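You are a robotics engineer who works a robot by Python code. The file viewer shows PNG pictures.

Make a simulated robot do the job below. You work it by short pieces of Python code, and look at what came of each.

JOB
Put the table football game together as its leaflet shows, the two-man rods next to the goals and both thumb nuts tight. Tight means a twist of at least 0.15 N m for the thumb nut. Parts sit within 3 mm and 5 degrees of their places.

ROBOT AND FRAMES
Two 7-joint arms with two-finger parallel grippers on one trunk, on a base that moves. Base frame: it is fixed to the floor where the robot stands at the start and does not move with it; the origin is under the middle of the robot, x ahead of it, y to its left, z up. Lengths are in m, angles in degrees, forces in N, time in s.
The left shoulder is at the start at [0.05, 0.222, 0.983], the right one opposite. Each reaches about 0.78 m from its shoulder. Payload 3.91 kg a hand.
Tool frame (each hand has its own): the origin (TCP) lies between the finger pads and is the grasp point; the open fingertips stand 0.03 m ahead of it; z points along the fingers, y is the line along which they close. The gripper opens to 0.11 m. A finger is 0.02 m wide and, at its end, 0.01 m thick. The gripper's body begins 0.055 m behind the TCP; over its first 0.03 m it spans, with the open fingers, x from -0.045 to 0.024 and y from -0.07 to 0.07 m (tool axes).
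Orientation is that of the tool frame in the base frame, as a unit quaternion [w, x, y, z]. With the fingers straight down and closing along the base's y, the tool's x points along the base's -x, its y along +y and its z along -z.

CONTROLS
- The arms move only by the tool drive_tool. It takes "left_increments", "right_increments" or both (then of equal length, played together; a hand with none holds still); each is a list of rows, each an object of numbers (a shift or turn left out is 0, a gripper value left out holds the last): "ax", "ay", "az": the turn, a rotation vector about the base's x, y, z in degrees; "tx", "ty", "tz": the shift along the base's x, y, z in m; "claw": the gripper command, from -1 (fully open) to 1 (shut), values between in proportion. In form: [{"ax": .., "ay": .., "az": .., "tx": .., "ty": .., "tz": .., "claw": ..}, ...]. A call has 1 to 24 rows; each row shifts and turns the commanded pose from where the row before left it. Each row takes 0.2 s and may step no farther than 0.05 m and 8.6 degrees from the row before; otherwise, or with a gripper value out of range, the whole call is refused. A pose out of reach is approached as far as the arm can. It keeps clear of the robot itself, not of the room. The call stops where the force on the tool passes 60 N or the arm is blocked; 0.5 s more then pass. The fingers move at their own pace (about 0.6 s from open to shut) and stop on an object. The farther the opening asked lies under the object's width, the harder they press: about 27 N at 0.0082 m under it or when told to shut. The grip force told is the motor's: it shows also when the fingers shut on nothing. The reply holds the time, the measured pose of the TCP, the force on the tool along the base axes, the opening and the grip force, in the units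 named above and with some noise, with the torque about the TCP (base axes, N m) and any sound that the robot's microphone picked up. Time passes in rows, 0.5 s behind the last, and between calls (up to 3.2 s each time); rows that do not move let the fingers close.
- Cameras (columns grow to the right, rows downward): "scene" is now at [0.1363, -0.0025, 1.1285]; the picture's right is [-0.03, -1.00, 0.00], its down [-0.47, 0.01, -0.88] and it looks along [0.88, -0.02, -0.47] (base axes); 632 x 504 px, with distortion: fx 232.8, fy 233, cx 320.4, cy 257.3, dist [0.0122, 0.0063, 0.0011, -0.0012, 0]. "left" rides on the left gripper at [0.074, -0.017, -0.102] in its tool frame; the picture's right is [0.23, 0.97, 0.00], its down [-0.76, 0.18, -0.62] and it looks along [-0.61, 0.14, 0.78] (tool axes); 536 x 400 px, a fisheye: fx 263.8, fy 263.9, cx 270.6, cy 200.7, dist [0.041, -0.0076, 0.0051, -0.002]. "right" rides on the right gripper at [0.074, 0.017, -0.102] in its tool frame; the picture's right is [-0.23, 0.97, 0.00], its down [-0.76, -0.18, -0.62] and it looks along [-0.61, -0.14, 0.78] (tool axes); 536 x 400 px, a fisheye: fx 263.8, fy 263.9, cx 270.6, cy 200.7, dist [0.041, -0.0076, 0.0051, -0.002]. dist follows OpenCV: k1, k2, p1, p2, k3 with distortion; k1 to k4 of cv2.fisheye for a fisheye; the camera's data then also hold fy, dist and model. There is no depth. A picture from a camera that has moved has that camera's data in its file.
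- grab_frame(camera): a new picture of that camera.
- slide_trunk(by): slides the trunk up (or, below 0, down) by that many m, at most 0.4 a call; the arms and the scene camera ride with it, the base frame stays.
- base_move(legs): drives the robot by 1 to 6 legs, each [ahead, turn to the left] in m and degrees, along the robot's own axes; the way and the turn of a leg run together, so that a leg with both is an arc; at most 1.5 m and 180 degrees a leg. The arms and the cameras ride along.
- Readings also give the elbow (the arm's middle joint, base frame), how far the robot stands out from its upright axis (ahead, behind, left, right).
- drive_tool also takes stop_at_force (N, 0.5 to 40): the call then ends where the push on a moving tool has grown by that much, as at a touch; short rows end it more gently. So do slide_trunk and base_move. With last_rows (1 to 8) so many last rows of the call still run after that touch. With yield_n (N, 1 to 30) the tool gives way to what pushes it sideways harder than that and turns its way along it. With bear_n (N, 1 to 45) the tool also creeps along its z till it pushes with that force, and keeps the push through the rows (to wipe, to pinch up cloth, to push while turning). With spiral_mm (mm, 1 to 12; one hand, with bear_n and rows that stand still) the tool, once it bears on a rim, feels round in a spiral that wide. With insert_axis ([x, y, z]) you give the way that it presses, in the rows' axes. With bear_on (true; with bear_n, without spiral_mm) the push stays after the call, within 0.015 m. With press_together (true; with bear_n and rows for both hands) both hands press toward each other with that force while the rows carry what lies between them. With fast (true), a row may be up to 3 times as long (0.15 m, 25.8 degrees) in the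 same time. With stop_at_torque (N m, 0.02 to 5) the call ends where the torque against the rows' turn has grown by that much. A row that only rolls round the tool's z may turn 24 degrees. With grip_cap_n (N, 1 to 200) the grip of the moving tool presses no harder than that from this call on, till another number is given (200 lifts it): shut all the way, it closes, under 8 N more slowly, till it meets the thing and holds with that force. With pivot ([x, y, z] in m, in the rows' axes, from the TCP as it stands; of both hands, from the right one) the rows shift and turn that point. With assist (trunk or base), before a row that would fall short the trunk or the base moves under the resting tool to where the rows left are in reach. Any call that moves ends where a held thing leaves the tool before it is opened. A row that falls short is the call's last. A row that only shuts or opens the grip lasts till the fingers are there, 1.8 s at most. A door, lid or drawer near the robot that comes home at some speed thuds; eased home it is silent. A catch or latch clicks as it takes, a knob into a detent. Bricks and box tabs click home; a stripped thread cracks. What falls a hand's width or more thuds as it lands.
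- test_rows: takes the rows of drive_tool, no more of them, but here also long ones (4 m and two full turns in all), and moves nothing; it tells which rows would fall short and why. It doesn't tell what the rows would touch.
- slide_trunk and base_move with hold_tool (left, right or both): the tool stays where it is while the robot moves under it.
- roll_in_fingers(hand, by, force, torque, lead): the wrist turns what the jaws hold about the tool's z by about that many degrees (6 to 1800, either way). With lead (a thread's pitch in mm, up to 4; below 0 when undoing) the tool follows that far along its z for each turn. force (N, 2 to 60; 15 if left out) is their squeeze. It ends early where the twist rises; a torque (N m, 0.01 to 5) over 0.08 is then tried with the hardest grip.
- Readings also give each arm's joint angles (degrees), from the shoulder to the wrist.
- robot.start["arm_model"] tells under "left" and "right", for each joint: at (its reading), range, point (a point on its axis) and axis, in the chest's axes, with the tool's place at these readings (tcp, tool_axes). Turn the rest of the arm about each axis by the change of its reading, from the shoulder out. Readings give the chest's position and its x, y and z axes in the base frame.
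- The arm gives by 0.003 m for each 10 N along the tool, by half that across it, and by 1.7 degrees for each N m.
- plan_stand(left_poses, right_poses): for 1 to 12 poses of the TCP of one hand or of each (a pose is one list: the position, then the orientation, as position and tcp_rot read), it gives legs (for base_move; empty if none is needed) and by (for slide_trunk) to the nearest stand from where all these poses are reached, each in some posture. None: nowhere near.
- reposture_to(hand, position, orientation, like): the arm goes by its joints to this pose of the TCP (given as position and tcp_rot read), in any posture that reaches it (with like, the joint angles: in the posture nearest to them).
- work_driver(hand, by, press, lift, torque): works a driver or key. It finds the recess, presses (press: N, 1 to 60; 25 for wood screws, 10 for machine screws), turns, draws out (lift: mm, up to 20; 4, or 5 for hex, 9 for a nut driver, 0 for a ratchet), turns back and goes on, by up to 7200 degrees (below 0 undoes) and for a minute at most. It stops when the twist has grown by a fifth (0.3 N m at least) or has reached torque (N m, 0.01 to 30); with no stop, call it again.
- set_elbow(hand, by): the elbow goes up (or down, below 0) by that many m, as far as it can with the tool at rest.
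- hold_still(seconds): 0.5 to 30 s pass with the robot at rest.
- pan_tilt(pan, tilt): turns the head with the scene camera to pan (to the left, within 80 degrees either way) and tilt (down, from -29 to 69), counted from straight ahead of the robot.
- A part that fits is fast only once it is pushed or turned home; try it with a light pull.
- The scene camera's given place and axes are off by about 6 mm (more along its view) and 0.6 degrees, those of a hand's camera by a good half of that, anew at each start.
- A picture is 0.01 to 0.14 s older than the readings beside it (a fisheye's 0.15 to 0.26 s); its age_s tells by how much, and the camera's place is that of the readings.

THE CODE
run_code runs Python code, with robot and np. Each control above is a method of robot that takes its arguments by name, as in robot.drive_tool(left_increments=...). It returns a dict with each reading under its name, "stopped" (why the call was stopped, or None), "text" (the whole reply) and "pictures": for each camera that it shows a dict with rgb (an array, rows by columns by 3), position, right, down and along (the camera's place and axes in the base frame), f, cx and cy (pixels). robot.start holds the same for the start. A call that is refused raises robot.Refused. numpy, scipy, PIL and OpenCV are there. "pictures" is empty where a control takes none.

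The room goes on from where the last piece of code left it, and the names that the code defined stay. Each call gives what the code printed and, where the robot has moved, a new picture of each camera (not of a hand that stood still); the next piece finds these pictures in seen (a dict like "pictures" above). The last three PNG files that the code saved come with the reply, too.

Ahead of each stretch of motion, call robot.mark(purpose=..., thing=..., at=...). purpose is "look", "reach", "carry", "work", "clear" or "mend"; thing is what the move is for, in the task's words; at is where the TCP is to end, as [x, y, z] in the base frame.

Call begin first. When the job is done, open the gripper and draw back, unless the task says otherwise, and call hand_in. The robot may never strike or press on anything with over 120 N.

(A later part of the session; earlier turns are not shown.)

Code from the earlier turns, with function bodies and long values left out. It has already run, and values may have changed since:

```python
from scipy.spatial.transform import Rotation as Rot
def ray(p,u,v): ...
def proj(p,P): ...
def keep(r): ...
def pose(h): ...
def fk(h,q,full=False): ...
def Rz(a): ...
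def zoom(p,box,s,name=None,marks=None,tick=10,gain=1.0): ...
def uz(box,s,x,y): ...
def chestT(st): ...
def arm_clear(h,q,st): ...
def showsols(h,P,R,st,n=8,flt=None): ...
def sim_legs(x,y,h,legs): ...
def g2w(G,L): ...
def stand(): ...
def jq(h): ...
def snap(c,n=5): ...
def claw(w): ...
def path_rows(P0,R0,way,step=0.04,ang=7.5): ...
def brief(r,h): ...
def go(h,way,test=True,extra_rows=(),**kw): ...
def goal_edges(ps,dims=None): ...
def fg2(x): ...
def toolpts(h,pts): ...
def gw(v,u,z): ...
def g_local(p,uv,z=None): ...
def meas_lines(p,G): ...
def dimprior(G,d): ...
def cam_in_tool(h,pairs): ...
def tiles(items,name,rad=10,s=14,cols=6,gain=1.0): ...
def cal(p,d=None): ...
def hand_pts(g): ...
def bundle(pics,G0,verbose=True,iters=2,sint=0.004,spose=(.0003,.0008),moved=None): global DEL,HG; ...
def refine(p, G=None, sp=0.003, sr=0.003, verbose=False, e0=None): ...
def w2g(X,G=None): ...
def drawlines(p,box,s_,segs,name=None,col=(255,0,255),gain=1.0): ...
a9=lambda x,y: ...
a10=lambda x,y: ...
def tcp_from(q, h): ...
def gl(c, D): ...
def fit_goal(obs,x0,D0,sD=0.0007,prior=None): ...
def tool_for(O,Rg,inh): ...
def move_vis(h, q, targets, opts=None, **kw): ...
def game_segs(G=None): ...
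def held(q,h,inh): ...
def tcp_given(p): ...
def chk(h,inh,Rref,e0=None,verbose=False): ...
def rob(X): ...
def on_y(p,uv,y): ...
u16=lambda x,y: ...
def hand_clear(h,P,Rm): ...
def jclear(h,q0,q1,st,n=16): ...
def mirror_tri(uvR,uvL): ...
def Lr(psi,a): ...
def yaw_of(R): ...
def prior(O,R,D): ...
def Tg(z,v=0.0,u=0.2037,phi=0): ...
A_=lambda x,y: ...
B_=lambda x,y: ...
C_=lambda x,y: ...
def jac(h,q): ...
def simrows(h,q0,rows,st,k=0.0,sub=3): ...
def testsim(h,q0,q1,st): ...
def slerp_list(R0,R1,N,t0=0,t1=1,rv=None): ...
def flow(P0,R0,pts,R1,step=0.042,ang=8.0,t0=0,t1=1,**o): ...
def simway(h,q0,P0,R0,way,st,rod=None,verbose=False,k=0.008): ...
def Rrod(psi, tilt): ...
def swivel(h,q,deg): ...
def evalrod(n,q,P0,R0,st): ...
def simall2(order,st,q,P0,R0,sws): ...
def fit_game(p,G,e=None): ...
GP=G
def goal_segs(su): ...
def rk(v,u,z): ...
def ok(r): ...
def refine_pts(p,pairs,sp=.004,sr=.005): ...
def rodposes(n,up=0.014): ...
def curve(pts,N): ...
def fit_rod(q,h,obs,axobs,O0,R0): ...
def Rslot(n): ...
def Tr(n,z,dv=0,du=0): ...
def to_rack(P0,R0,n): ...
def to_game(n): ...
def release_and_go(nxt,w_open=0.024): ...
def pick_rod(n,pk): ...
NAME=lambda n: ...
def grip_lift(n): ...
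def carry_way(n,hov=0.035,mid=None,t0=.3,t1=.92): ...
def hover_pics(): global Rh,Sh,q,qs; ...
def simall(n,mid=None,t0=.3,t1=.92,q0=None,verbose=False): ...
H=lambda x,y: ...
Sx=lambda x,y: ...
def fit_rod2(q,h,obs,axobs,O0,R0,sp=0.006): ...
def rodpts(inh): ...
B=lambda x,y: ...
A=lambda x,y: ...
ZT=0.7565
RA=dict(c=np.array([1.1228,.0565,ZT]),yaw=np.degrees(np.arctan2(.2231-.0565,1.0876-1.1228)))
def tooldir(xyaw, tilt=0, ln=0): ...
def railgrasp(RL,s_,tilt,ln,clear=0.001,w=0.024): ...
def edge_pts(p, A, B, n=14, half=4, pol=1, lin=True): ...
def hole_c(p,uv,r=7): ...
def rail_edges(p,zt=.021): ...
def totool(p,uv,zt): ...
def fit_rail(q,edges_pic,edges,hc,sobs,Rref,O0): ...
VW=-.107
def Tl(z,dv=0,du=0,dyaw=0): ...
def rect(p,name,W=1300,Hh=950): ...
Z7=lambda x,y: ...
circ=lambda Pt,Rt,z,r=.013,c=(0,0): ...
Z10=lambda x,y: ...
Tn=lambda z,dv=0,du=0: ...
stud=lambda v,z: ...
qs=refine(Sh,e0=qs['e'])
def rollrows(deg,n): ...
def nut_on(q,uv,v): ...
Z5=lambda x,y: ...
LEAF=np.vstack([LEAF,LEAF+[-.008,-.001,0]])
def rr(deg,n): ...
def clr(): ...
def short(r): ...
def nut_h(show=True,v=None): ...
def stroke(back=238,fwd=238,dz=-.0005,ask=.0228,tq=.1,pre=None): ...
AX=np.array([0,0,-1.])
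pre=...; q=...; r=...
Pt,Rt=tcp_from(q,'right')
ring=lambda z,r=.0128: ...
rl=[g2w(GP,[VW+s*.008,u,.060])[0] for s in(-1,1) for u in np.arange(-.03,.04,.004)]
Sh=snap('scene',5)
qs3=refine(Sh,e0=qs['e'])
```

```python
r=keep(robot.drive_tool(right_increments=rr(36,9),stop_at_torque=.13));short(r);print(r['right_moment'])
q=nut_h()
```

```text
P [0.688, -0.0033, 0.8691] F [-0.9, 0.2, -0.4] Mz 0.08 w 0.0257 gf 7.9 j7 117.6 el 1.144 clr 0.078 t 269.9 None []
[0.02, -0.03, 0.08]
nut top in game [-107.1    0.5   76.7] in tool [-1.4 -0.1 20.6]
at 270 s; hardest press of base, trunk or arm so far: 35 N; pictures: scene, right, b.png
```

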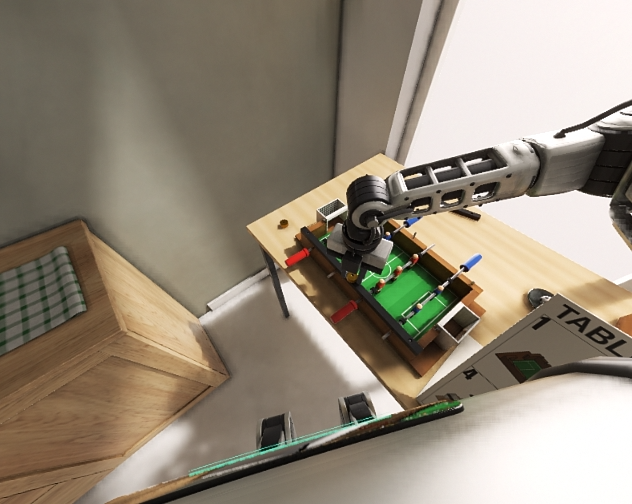

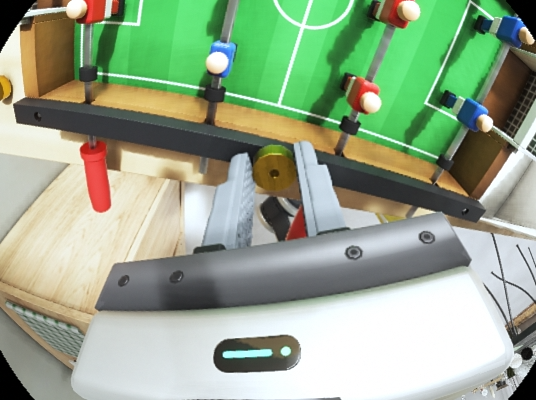

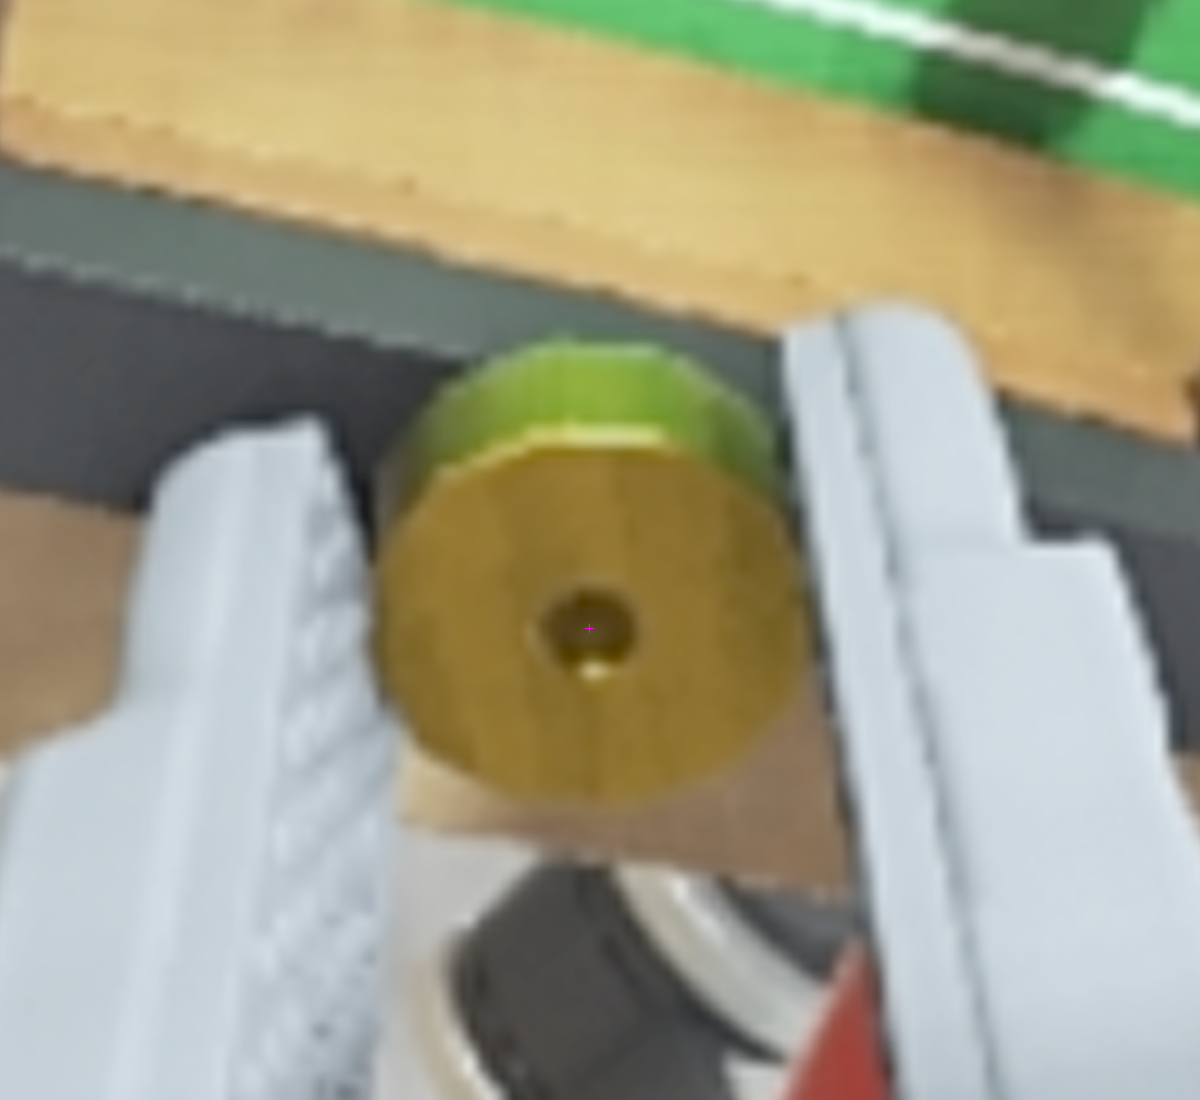

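```python
def on_v(q,uv,v):
    A_=g2w(GP,[v,0,0])[0];nn=Rz(GP[3]).apply([1,0,0]);d=ray(q,*uv);o=q['position'];return w2g(o+d*((A_-o)@nn)/(d@nn))*1e3
for nm,uv,v in[('wall top',(200,199),-.099),('wall top',(1100,420),-.099),('rail top in',(200,296),-.099),('rail top in',(400,344),-.099),('rail top in',(1150,530),-.099),('rail top out',(60,500),-.115),('nut bot',(600,342),-.107+.0125),('nut top front',(612,434),-.107+.0125),('nut top back',(590,812),-.107-.013),('hole',(589,629),-.107)]:
    print(nm,on_v(q,Z10(*uv),v).round(1))
drawlines(q,(0,30,536,260),2.7,game_segs(),'a.png',gain=1.3)
zoom(q,(0,70,130,170),10,'b.png',gain=2);zoom(q,(400,160,520,250),10,'c.png',gain=2)
```

```text
wall top [-99.   27.3  49.3]
wall top [-99.  -32.5  49.7]
rail top in [-99.   25.7  63. ]
rail top in [-99.   13.8  63.5]
rail top in [-99.  -33.1  63.9]
rail top out [-115.    31.6   61.9]
nut bot [-94.5   3.1  66.6]
nut top front [-94.5   2.7  77.6]
nut top back [-120.    -3.1   75.8]
hole [-107.     0.5   77. ]
at 270 s; hardest press of base, trunk or arm so far: 35 N; pictures: a.png, b.png, c.png
```

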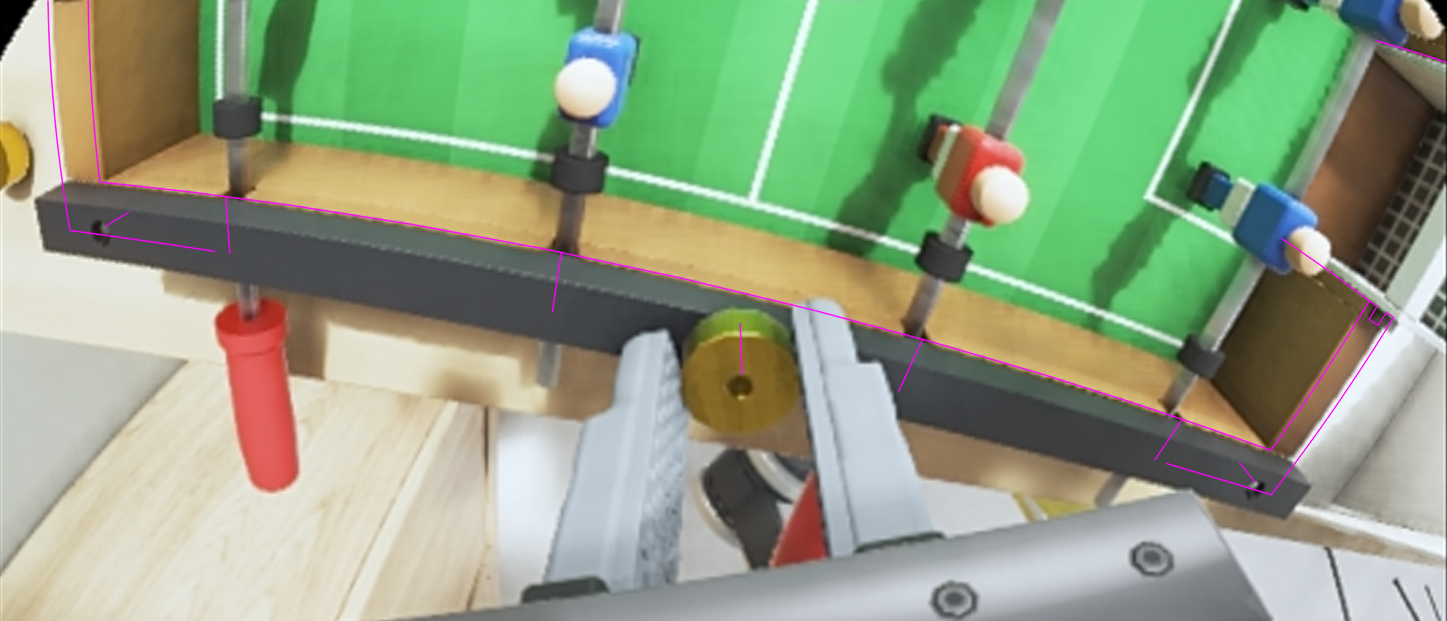

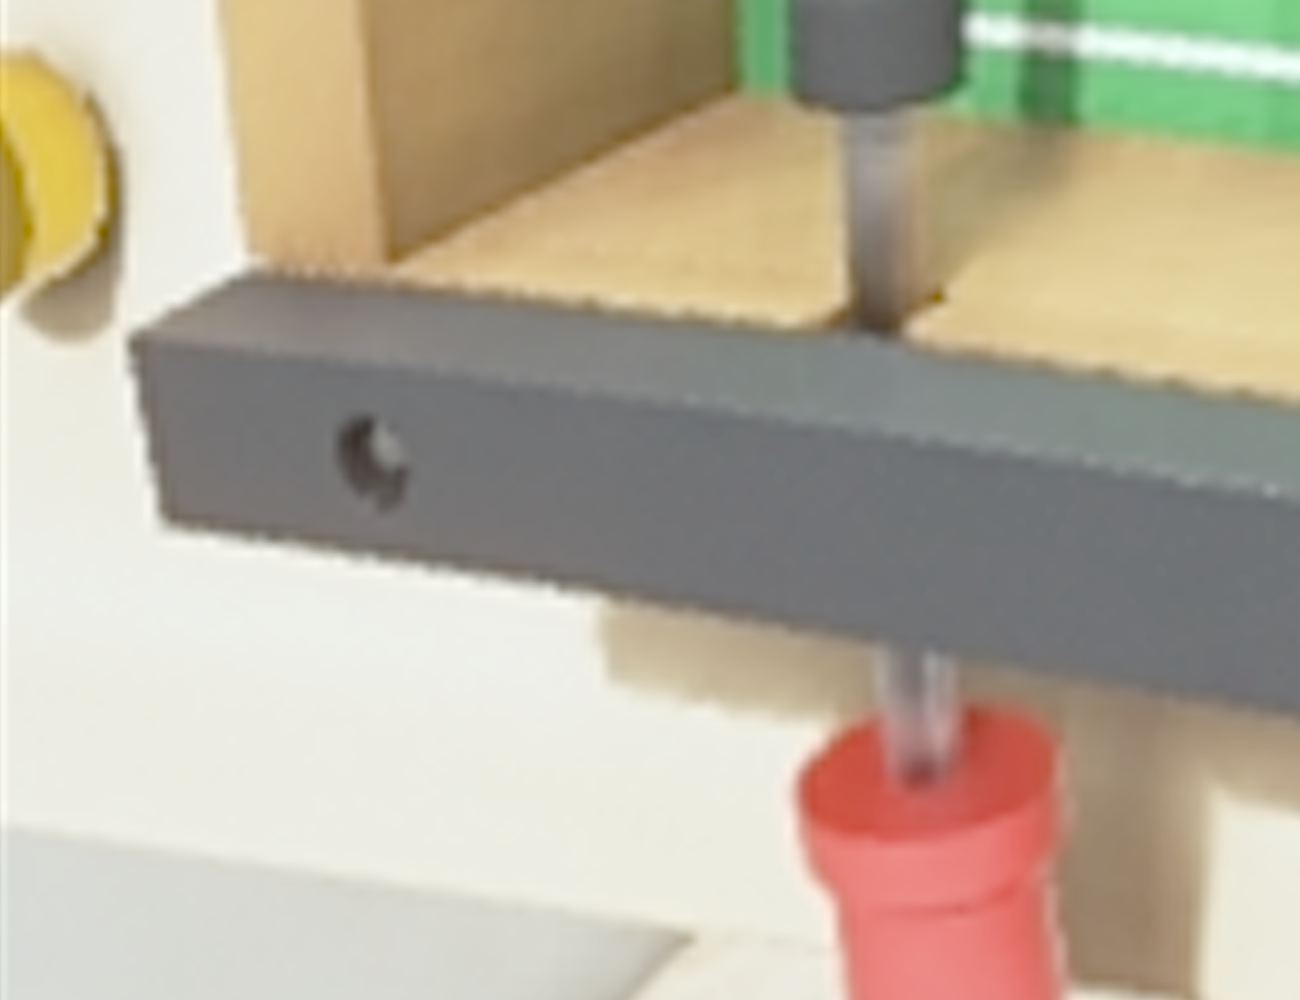

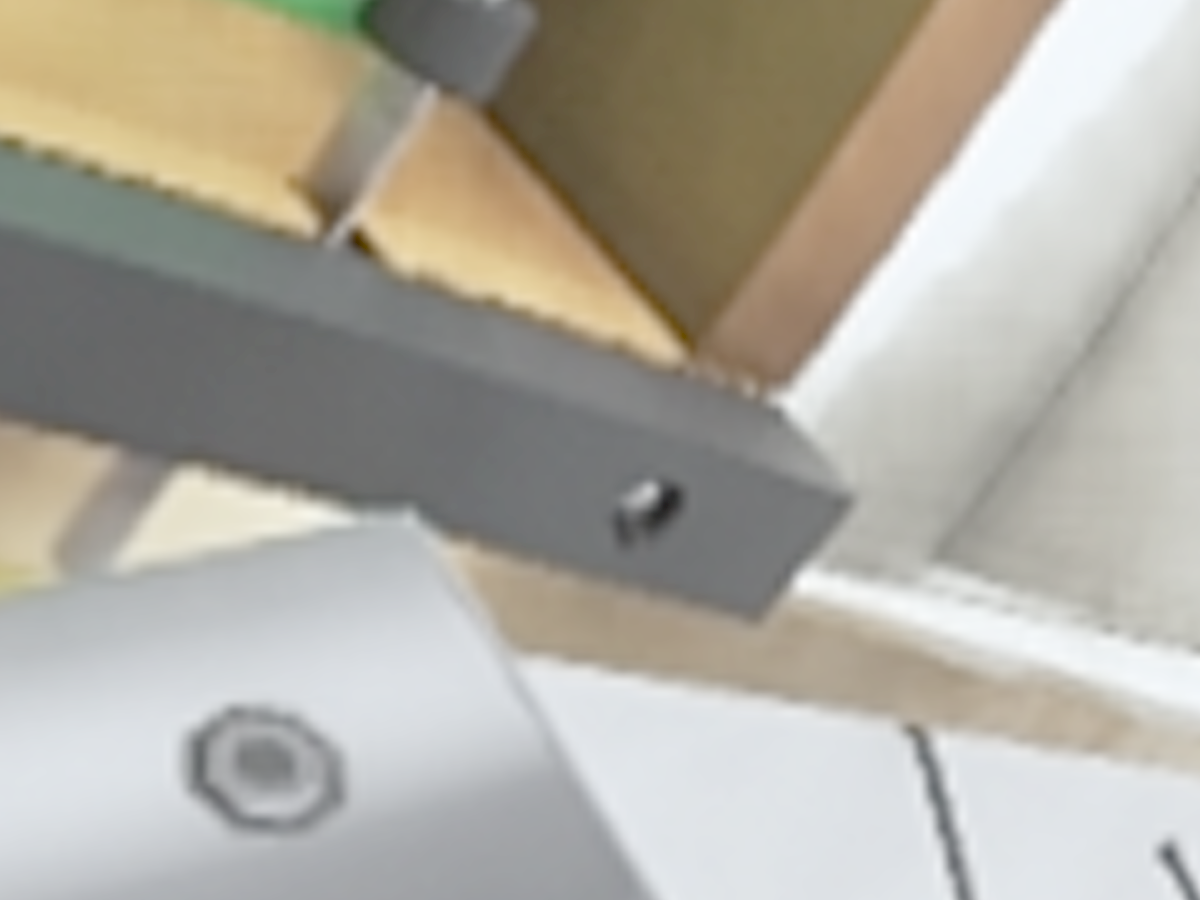

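```python
Pt,Rt=tcp_from(q,'right')
def synth(axis_mm,zdir,yaw):
    z=Rz(GP[3]).apply(zdir);z=z/np.linalg.norm(z);x=Rz(yaw).apply([1,0,0]);x=x-z*(x@z);x/=np.linalg.norm(x);R=Rot.from_matrix(np.c_[x,np.cross(z,x),z])
    P=g2w(GP,np.array(axis_mm)/1e3)[0]-R.apply([0,0,.027]);D=R*Rt.inv();s=dict(q)
    s['position']=P+D.apply(q['position']-Pt)
    for k in('right','down','along'): s[k]=D.apply(q[k])
    return s
sA=synth([-109.08,.1,71.34],[-.0052,.0094,-1],170.0);sB=synth([-107.0,.05,69.63],Rz(-GP[3]).apply([-.005,.0186,-1]),-9.6)
for nm,s,L in[('outer view',sA,[('bottom',(0,415),-.115),('bottom',(1200,168),-.115),('top out',(0,495),-.115),('top out',(1200,258),-.115),('top in',(335,660),-.099),('top in',(870,540),-.099),('hole',(600,650),-.107)]),
              ('inner view',sB,[('bottom',(0,390),-.099),('bottom',(1200,160),-.099),('top in',(0,497),-.099),('top in',(1200,268),-.099),('top out',(290,650),-.115),('top out',(940,530),-.115),('hole',(584,626),-.107)])]:
    print(nm,[(a,round(on_v(s,Z10(*uv),v)[2],1)) for a,uv,v in L])
```

```text
outer view [('bottom', np.float64(47.4)), ('bottom', np.float64(49.1)), ('top out', np.float64(59.4)), ('top out', np.float64(61.9)), ('top in', np.float64(61.1)), ('top in', np.float64(59.8)), ('hole', np.float64(79.2))]
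inner view [('bottom', np.float64(48.5)), ('bottom', np.float64(49.5)), ('top in', np.float64(63.8)), ('top in', np.float64(64.2)), ('top out', np.float64(61.6)), ('top out', np.float64(61.5)), ('hole', np.float64(77.9))]
at 270 s; hardest press of base, trunk or arm so far: 35 N; pictures: none, as the robot has not moved
```

```python
r=keep(robot.drive_tool(right_increments=[dict(claw=1.0),{}]));short(r)
r=keep(robot.drive_tool(right_increments=rr(26,13),stop_at_torque=.2));short(r);print(r['right_moment'])
q=nut_h()
```

```text
P [0.6879, -0.0033, 0.8691] F [1.8, -2.0, 0.6] Mz 0.13 w 0.0252 gf 25.4 j7 118.0 el 1.144 clr 0.078 t 270.4 None []
  P [0.6876, -0.0038, 0.8691] F [0.9, -2.8, 1.2] Mz 0.26 w 0.0246 gf 23.7 j7 142.9 el 1.1391 clr 0.074 t 274.0 None []
[-0.09, -0.03, 0.26]
nut top in game [-107.     0.1   76.2] in tool [-1.2 -0.2 20.6]
at 274 s; hardest press of base, trunk or arm so far: 35 N; pictures: scene, right, b.png
```

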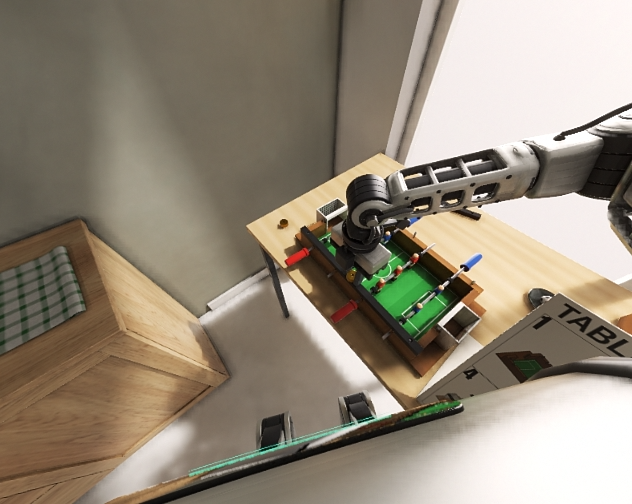

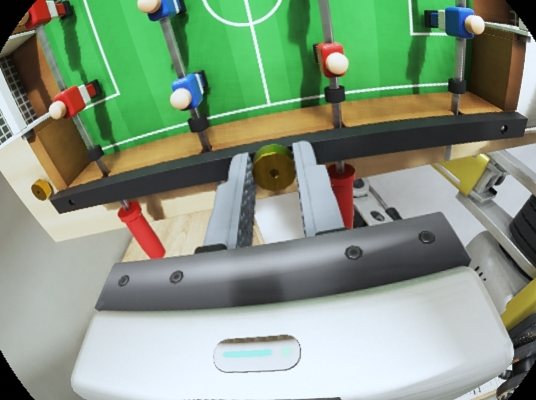

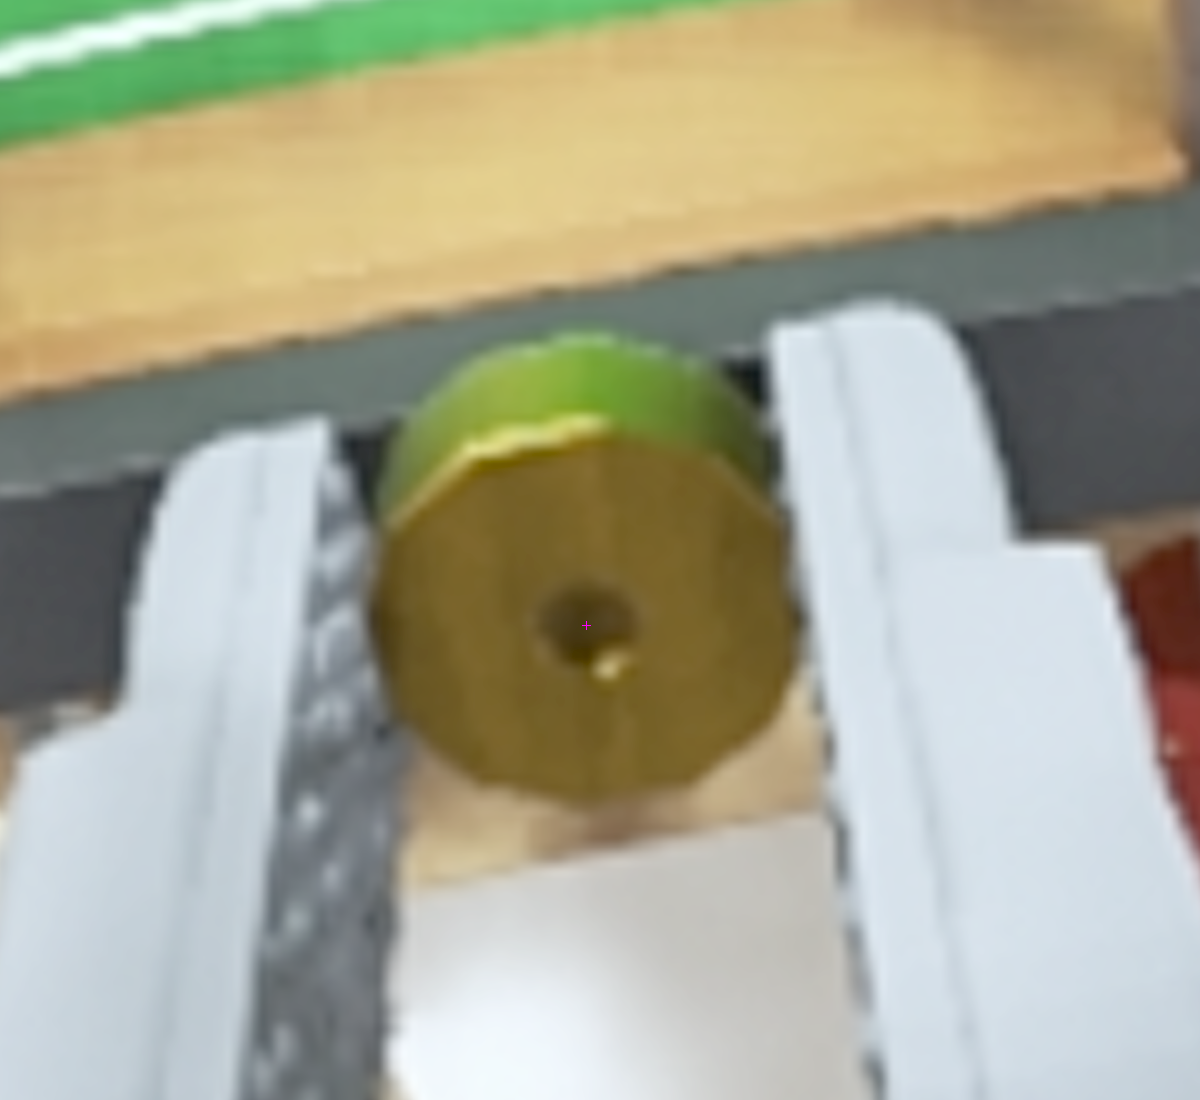

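```python
print(robot.start.get('stands out'))
st=stand();x,y,h=sim_legs(.3759,-.2231,55.8,[[0,22],[.12,0]]);st2=(x,y,h,1.185);print(st2)
PgA,RgA,low=railgrasp(RA,0,0,0,w=.026)
print('rail A');showsols('right',PgA,RgA,st2,3,lambda q:q[5]>0)
print('far');showsols('right',g2w(GP,[.107,0,.081])[0],tooldir(GP[3]+90),st2,6,lambda q:q[5]>0)
N1=np.array([.723,.283,ZT]);print('nut1');showsols('right',N1+[0,0,.033],tooldir(90),st2,3,lambda q:q[5]>0)
P0,R0=pose('right');Pw=np.array([.96,.0,.945]);Rw=tooldir(80)
w=flow(P0+[0,0,.03],R0,[P0+[.01,0,.06],np.array([.80,0,.945]),Pw],Rw,step=.04,ang=8.3,t0=.0)
q1=simrows('right',jq('right'),[dict(tz=.03)],st,0.008)[-1]
q2=simway('right',q1,P0+[0,0,.03],R0,w,st)
# the arm while the base moves under the resting tool
qq=q2
for legs in([[0,11]],[[0,22]],[[0,22],[.06,0]],[[0,22],[.12,0]]):
    s_=sim_legs(.3759,-.2231,55.8,legs)+(1.185,);c,Rc=chestT(s_);Pc,Ra=fk('right',qq);Pc=c+Rc@Pc;Rcur=Rot.from_matrix(Rc@Ra)
    qq=simrows('right',qq,path_rows(Pc,Rcur,[(Pw,Rw,{})]),s_,0.008)[-1];print(legs,qq.round(),arm_clear('right',qq,s_))
```

```text
[0.441, 0.293, 0.473, 0.391]
(np.float64(0.4012589755746467), np.float64(-0.10581009268566849), 77.8, 1.185)
rail A
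   m51 a0.148 h0.435 [ 45  75 -80  43 -72  60 -61] [ 0.92 -0.09  1.12]
   m51 a0.140 h0.435 [ 33  73 -59  43 -82  63 -60] [ 0.92 -0.1   1.11]
   m48 a0.133 h0.435 [ 24  71 -41  43 -91  67 -60] [ 0.91 -0.1   1.09]
far
   m19 a0.196 h0.214 [  74   -1  113  124  117   81 -132] [0.7  0.17 1.1 ]
   m19 a0.196 h0.214 [  82    3  118  124  113   73 -135] [0.72 0.17 1.13]
   m19 a0.196 h0.214 [  89    8  122  124  110   64 -139] [0.75 0.17 1.17]
   m19 a0.196 h0.214 [  97   12  126  124  107   56 -142] [0.77 0.16 1.21]
   m19 a0.196 h0.214 [ -27  127  -50  124 -105    6   35] [ 0.89 -0.07  1.33]
   m19 a0.194 h0.214 [-15 122 -55 124 -99  15  25] [ 0.89 -0.11  1.32]
nut1
   m44 a0.187 h0.485 [  63   45  -90   88 -109   70   35] [0.86 0.05 1.08]
   m42 a0.192 h0.485 [  72   44 -104   88 -103   64   37] [0.86 0.07 1.11]
   m37 a0.180 h0.485 [  53   44  -76   88 -116   77   32] [0.86 0.04 1.05]
rows 11 arm 0.093@0 hand 0.189 rod 9.000 jm 24(j4) dq 14 err 0.002 end [ 89.  54. -98.  76. -88.  81.  -2.]
[[0, 11]] [ 89.  73. -99.  88. -90.  81.   1.] (np.float64(0.10290384852681966), np.float64(0.2774532539863459), array([ 0.8978, -0.2781,  1.1809]))
[[0, 22]] [ 89.  92. -98.  96. -91.  81.   1.] (np.float64(0.10354151814361173), np.float64(0.2774532540084594), array([ 0.8965, -0.2776,  1.182 ]))
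[[0, 22], [0.06, 0]] [ 88. 104. -98. 106. -92.  80.   0.] (np.float64(0.10803196296195697), np.float64(0.27745325405197885), array([ 0.8921, -0.2762,  1.184 ]))
[[0, 22], [0.12, 0]] [ 87. 116. -98. 114. -93.  79.  -3.] (np.float64(0.1165341223899832), np.float64(0.27745325405778454), array([ 0.8761, -0.2709,  1.1888]))
at 274 s; hardest press of base, trunk or arm so far: 35 N; pictures: none, as the robot has not moved
```

```python
robot.mark(purpose='clear',thing='thumb nut (tight)',at=(P0+[0,0,.03]).tolist())
ok(go('right',[(P0,R0,dict(claw=claw(.034),n=2)),(P0+[0,0,.03],R0,dict(n=1))]))
robot.mark(purpose='reach',thing='rail',at=PgA.tolist())
w=flow(*pose('right'),[P0+[.01,0,.06],np.array([.80,0,.945]),Pw],Rw,step=.04,ang=8.0,t0=.0,claw=claw(.026))
ok(go('right',w))
Sh=snap('scene',5);qs=refine(Sh,e0=qs['e'],verbose=True);drawlines(qs,(270,180,490,390),6,game_segs(),'a.png',gain=1.2)
zoom(qs,(330,255,380,295),22,'b.png',gain=1.8)
Rh=snap('right',5);q=refine(Rh,verbose=True);uv=proj(q,[g2w(GP,[-.107,0,.068])[0]])[0];print(uv)
zoom(q,(int(uv[0])-25,int(uv[1])-25,int(uv[0])+25,int(uv[1])+25),20,'c.png',gain=1.5)
```

```text
right P [ 0.6866 -0.0035  0.8975] F [-0.8, 0.7, 1.2] M [0.0, 0.0, 0.04] w 0.0334 gf 0.0 
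  q [82.9, 42.2, -101.5, 118.6, -102.7, 78.4, 143.5] el [0.8691, -0.2204, 1.1505] clr 0.083 0.187 stopped: None t 275.3 chest z 1.1836
  >> hardest press of base, trunk or arm so far: 35 N
  >> stops so far: 2
  err mm [-1.   0.3 -1.6] deg [ 0.12  0.1  -0.69]
right P [ 0.9607 -0.      0.9453] F [0.4, 0.2, -0.4] M [0.02, -0.01, 0.0] w 0.0254 gf 0.0 
  q [89.9, 53.7, -99.2, 76.0, -87.6, 80.8, -2.0] el [0.8812, -0.2757, 1.1785] clr 0.102 0.276 stopped: None t 278.4 chest z 1.1836
  >> hardest press of base, trunk or arm so far: 35 N
  >> stops so far: 2
  err mm [ 0.7 -0.   0.3] deg [0.26 0.22 0.02]
refine n 43 rms 0.07 shift(world) mm [ 1.4  4.1 -1.4] rot [ 0.09 -0.02  0.02]
refine n 58 rms 0.10 shift(world) mm [-2.4  2.4 -0.8] rot [-0.48  0.19 -0.07]
[ 77.9771 212.2011]
at 278 s; hardest press of base, trunk or arm so far: 35 N; pictures: scene, right, a.png, b.png, c.png
```

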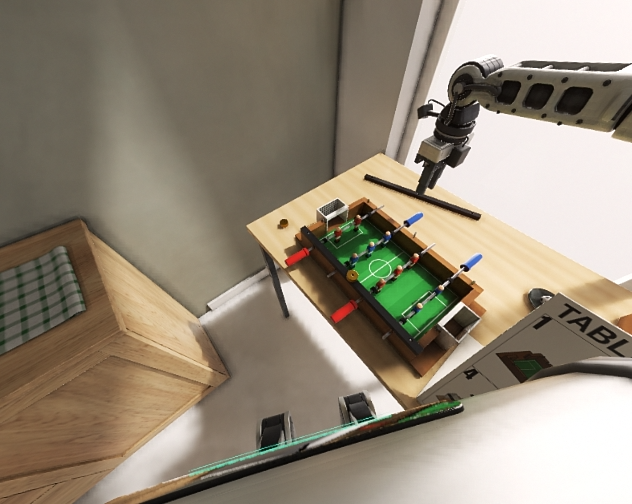

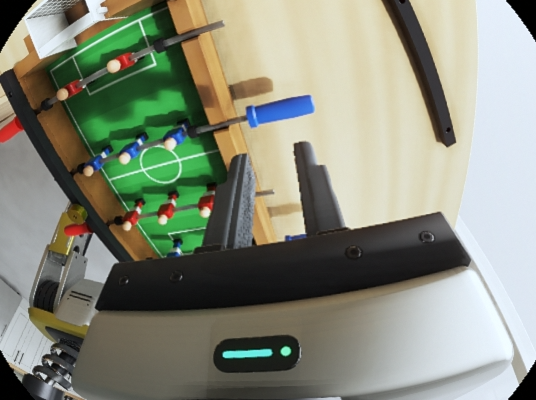

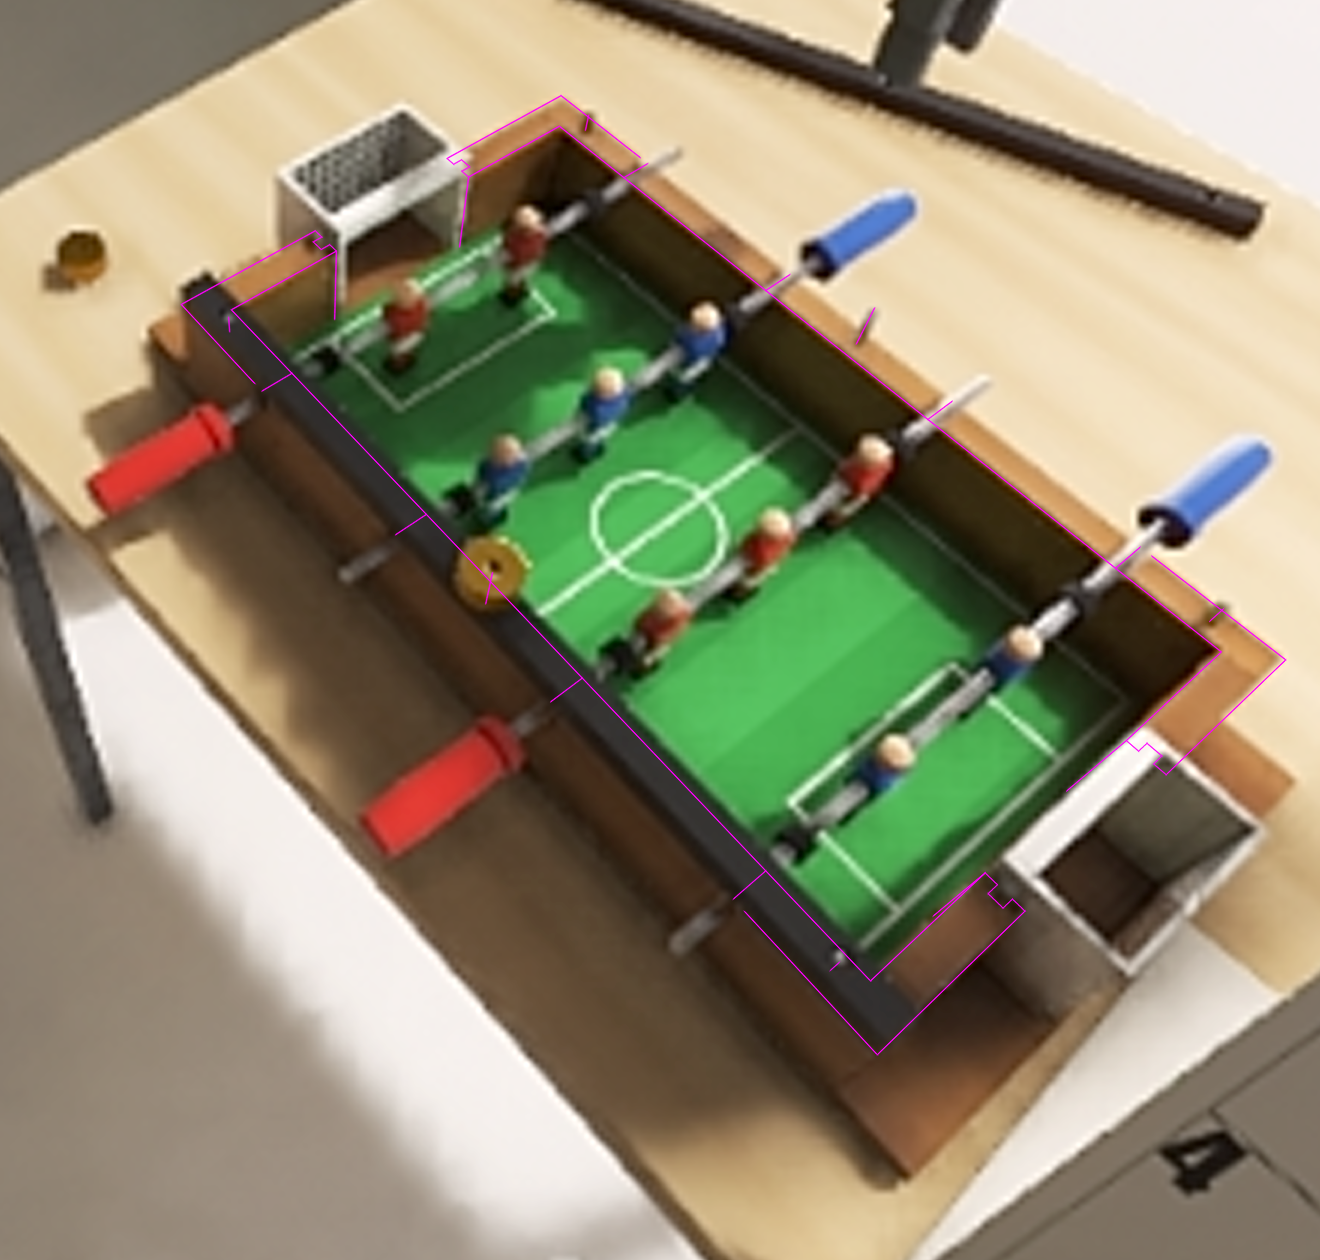

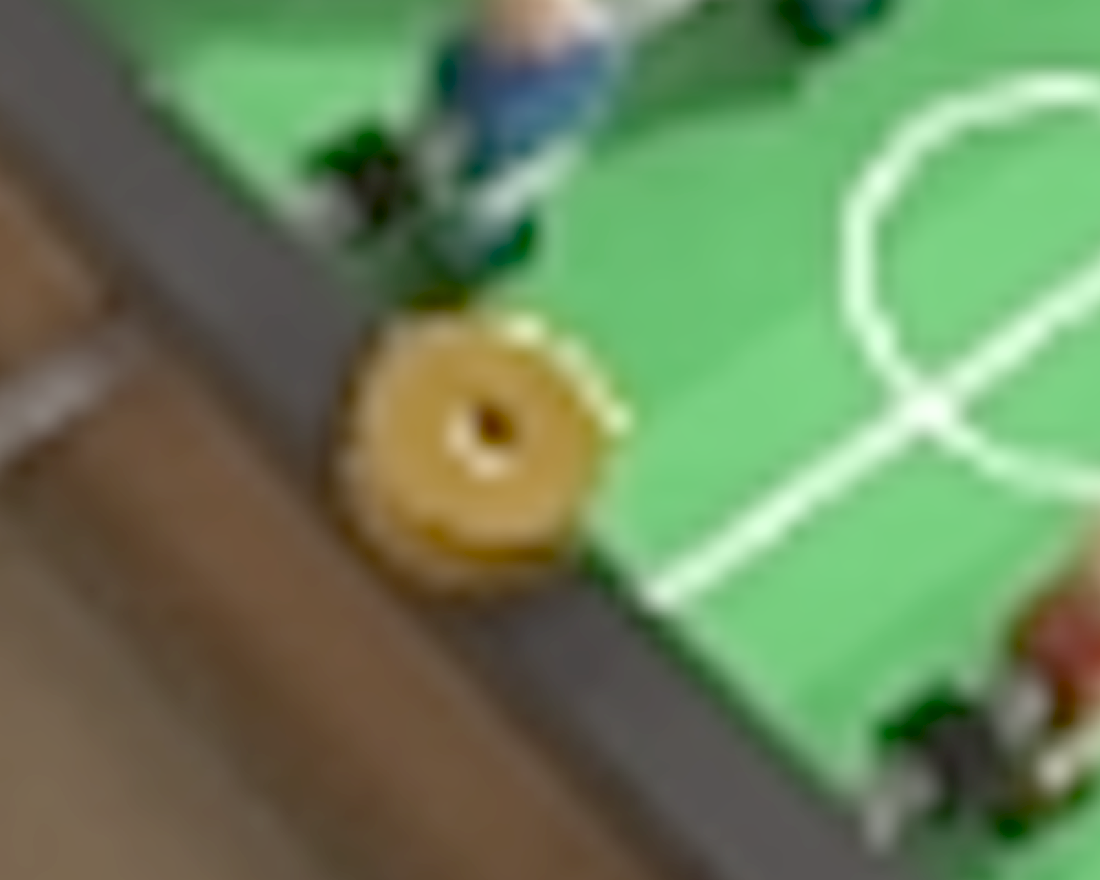

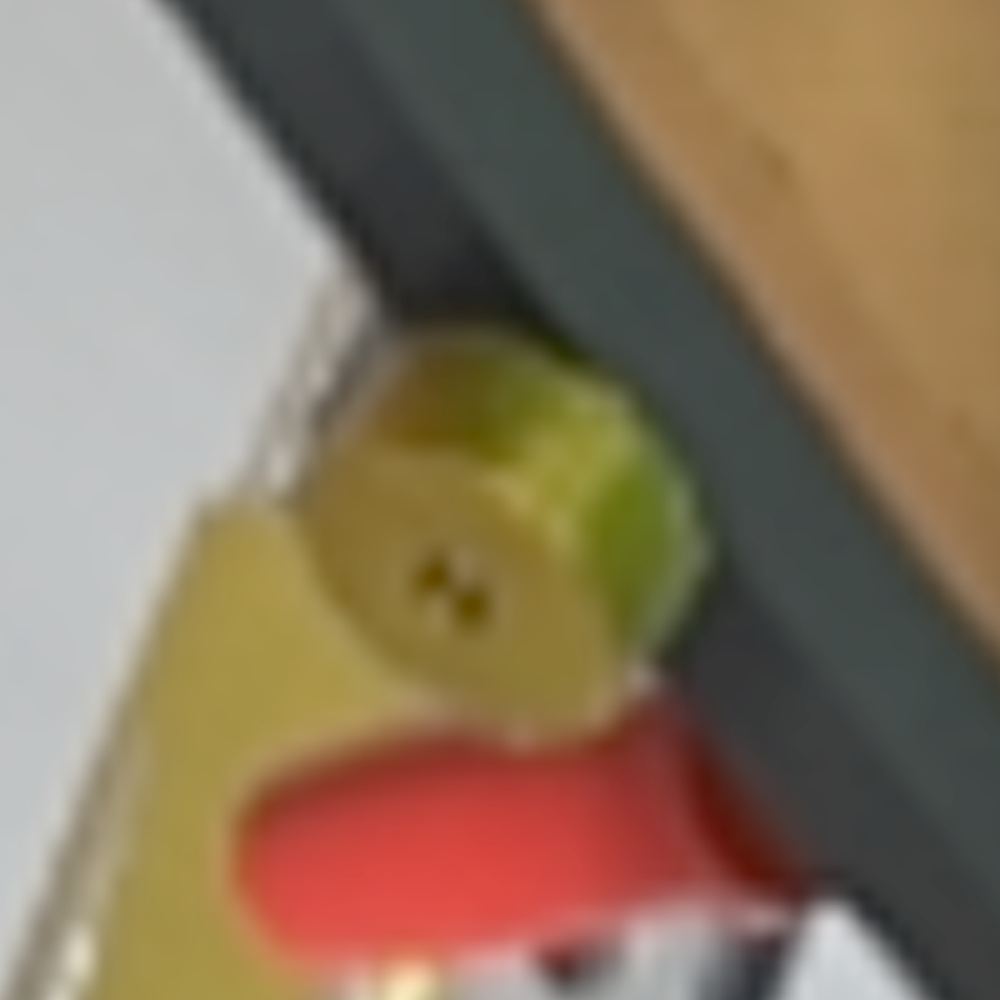

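```python
Z20=lambda x,y:uz((52,187),20,x,y)
for nm,uv,v in[('rail bottom',(520,0),-.099),('rail bottom',(1000,670),-.099),('rail top in',(345,0),-.099),('rail top in',(500,265),-.099),('rail top in',(860,735),-.099),('rail top out',(150,0),-.115),('rail top out',(340,240),-.115),('rail top out',(930,1000),-.115),('nut bot',(665,455),-.107+.0128),('hole',(452,592),-.107)]:
    print(nm,on_v(q,Z20(*uv),v).round(1))
ring=lambda z,r=.0128,v=VW:[g2w(GP,[v+r*np.cos(a),r*np.sin(a),z])[0] for a in np.radians(np.arange(0,360,15))]
rl=[g2w(GP,[VW+s*.008,u,z])[0] for s,z in((-1,.061),(1,.061),(1,.048)) for u in np.arange(-.05,.05,.005)]
zoom(q,(52,187,102,237),22,'c.png',gain=1.8,marks=proj(q,ring(.0755)+ring(.0635)+rl))
zoom(q,(52,187,102,237),22,'b.png',gain=1.8,marks=proj(q,ring(.073)+ring(.061)+rl))
```

```text
rail bottom [-99.   25.5  49.6]
rail bottom [-99.  -33.6  49.4]
rail top in [-99.   34.6  61.7]
rail top in [-99.   14.8  63.7]
rail top in [-99.  -26.9  63. ]
rail top out [-115.    39.4   62.5]
rail top out [-115.    18.5   61.1]
rail top out [-115.   -52.4   60.5]
nut bot [-94.2  -0.6  65.7]
hole [-107.     0.2   76.8]
at 278 s; hardest press of base, trunk or arm so far: 35 N; pictures: c.png, b.png
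```

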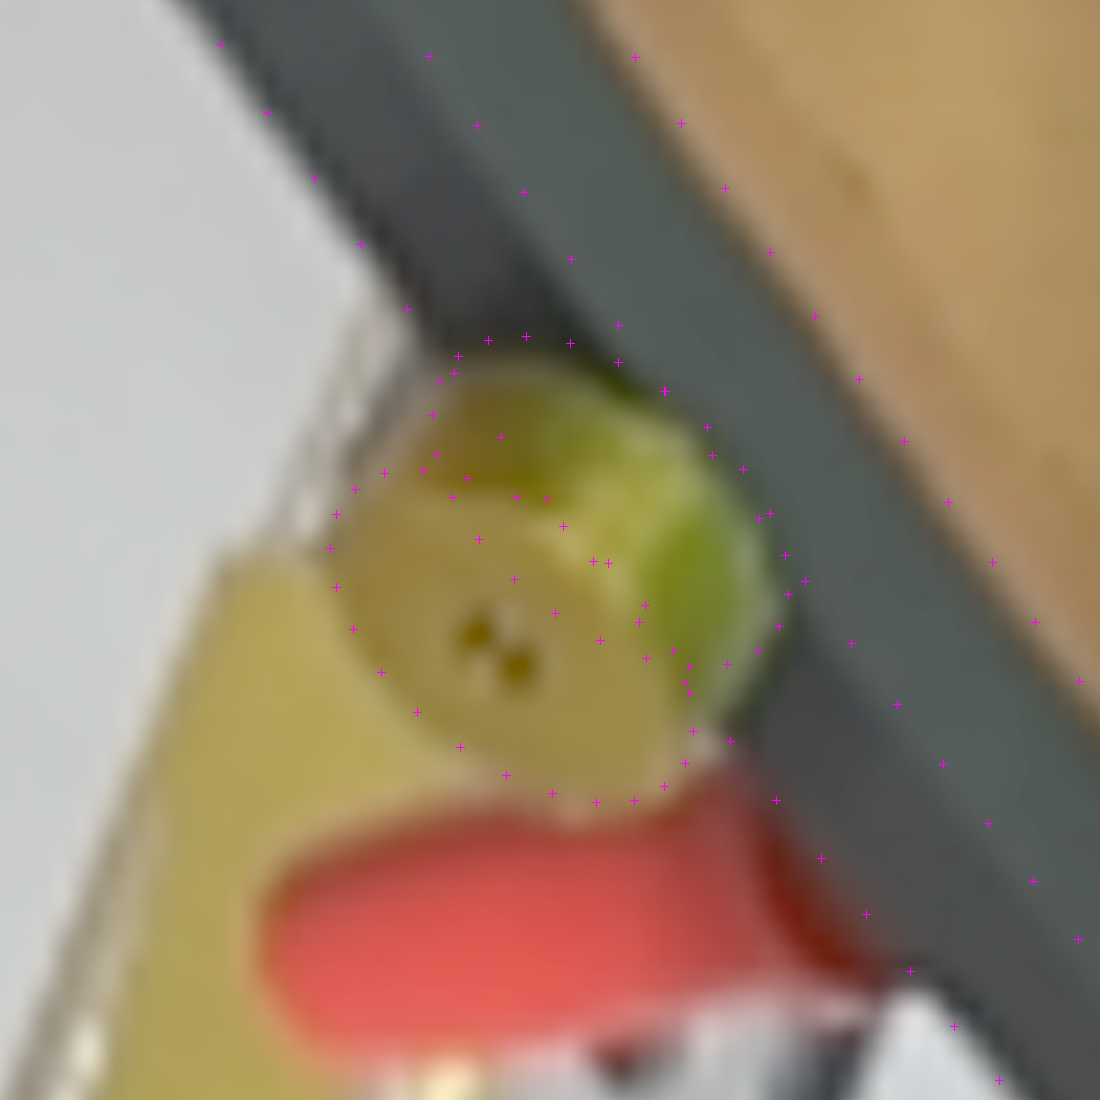

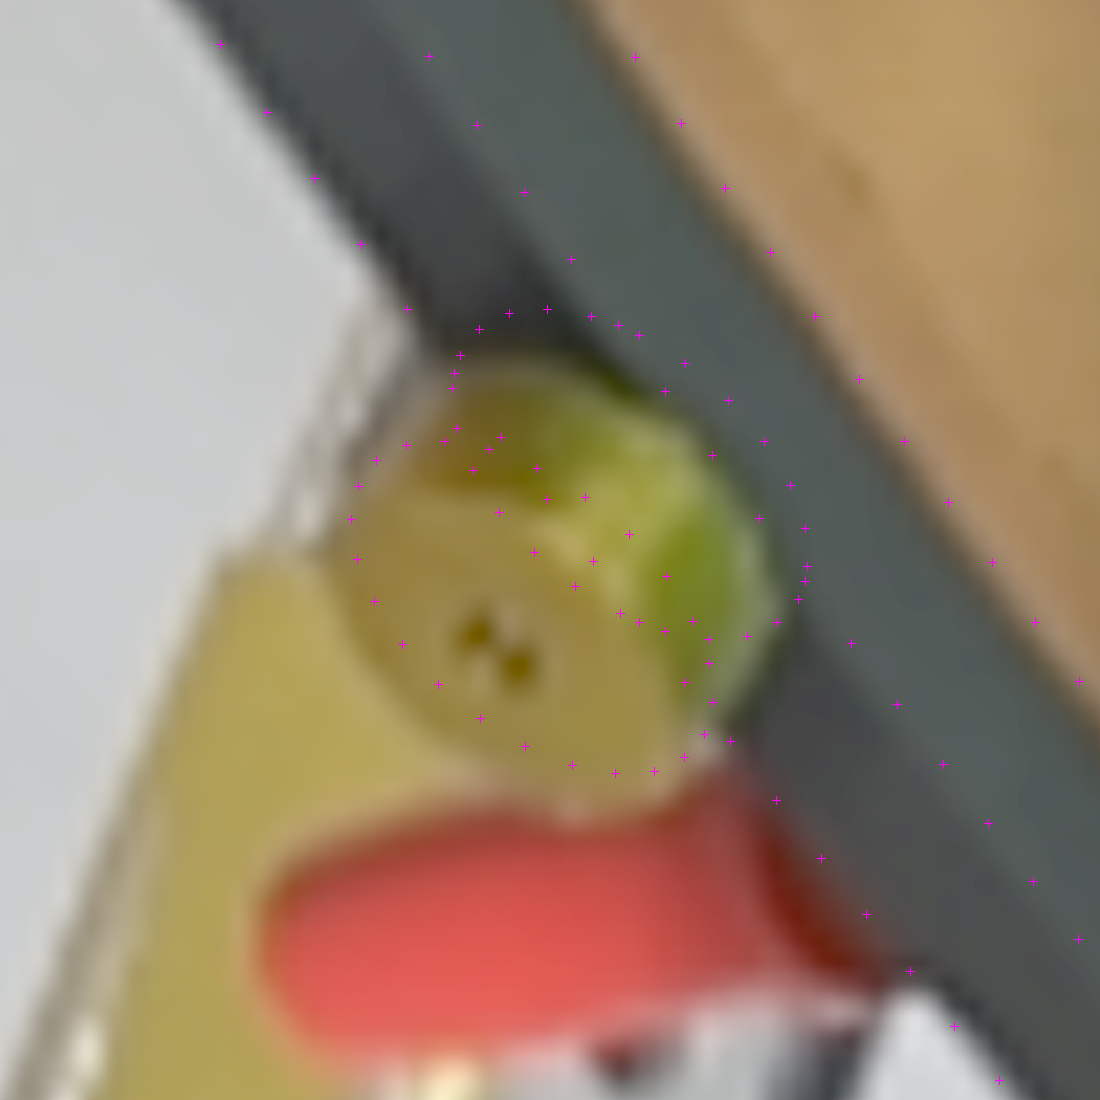

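```python
QN2=q
r=keep(robot.base_move(legs=[[0,22],[.12,0]],hold_tool='right'));brief(r,'right');print(r['robot x, y, heading'],r['stands out'],r['left_position'],r['left_elbow'])
```

```text
right P [ 0.96   -0.0015  0.9453] F [0.0, 0.6, 0.5] M [0.01, 0.01, 0.01] w 0.0254 gf 0.1 
  q [88.7, 115.9, -97.9, 114.2, -93.3, 81.3, -3.9] el [0.8736, -0.2719, 1.1758] clr 0.108 0.277 stopped: None t 285.0 chest z 1.1795
  >> hardest press of base, trunk or arm so far: 35 N
  >> stops so far: 2
[0.3984, -0.1095, 78.0] [0.329, 0.293, 0.581, 0.583] [0.0071, 0.2187, 1.0441] [-0.1054, -0.0014, 1.178]
at 285 s; hardest press of base, trunk or arm so far: 35 N; pictures: scene, left
```

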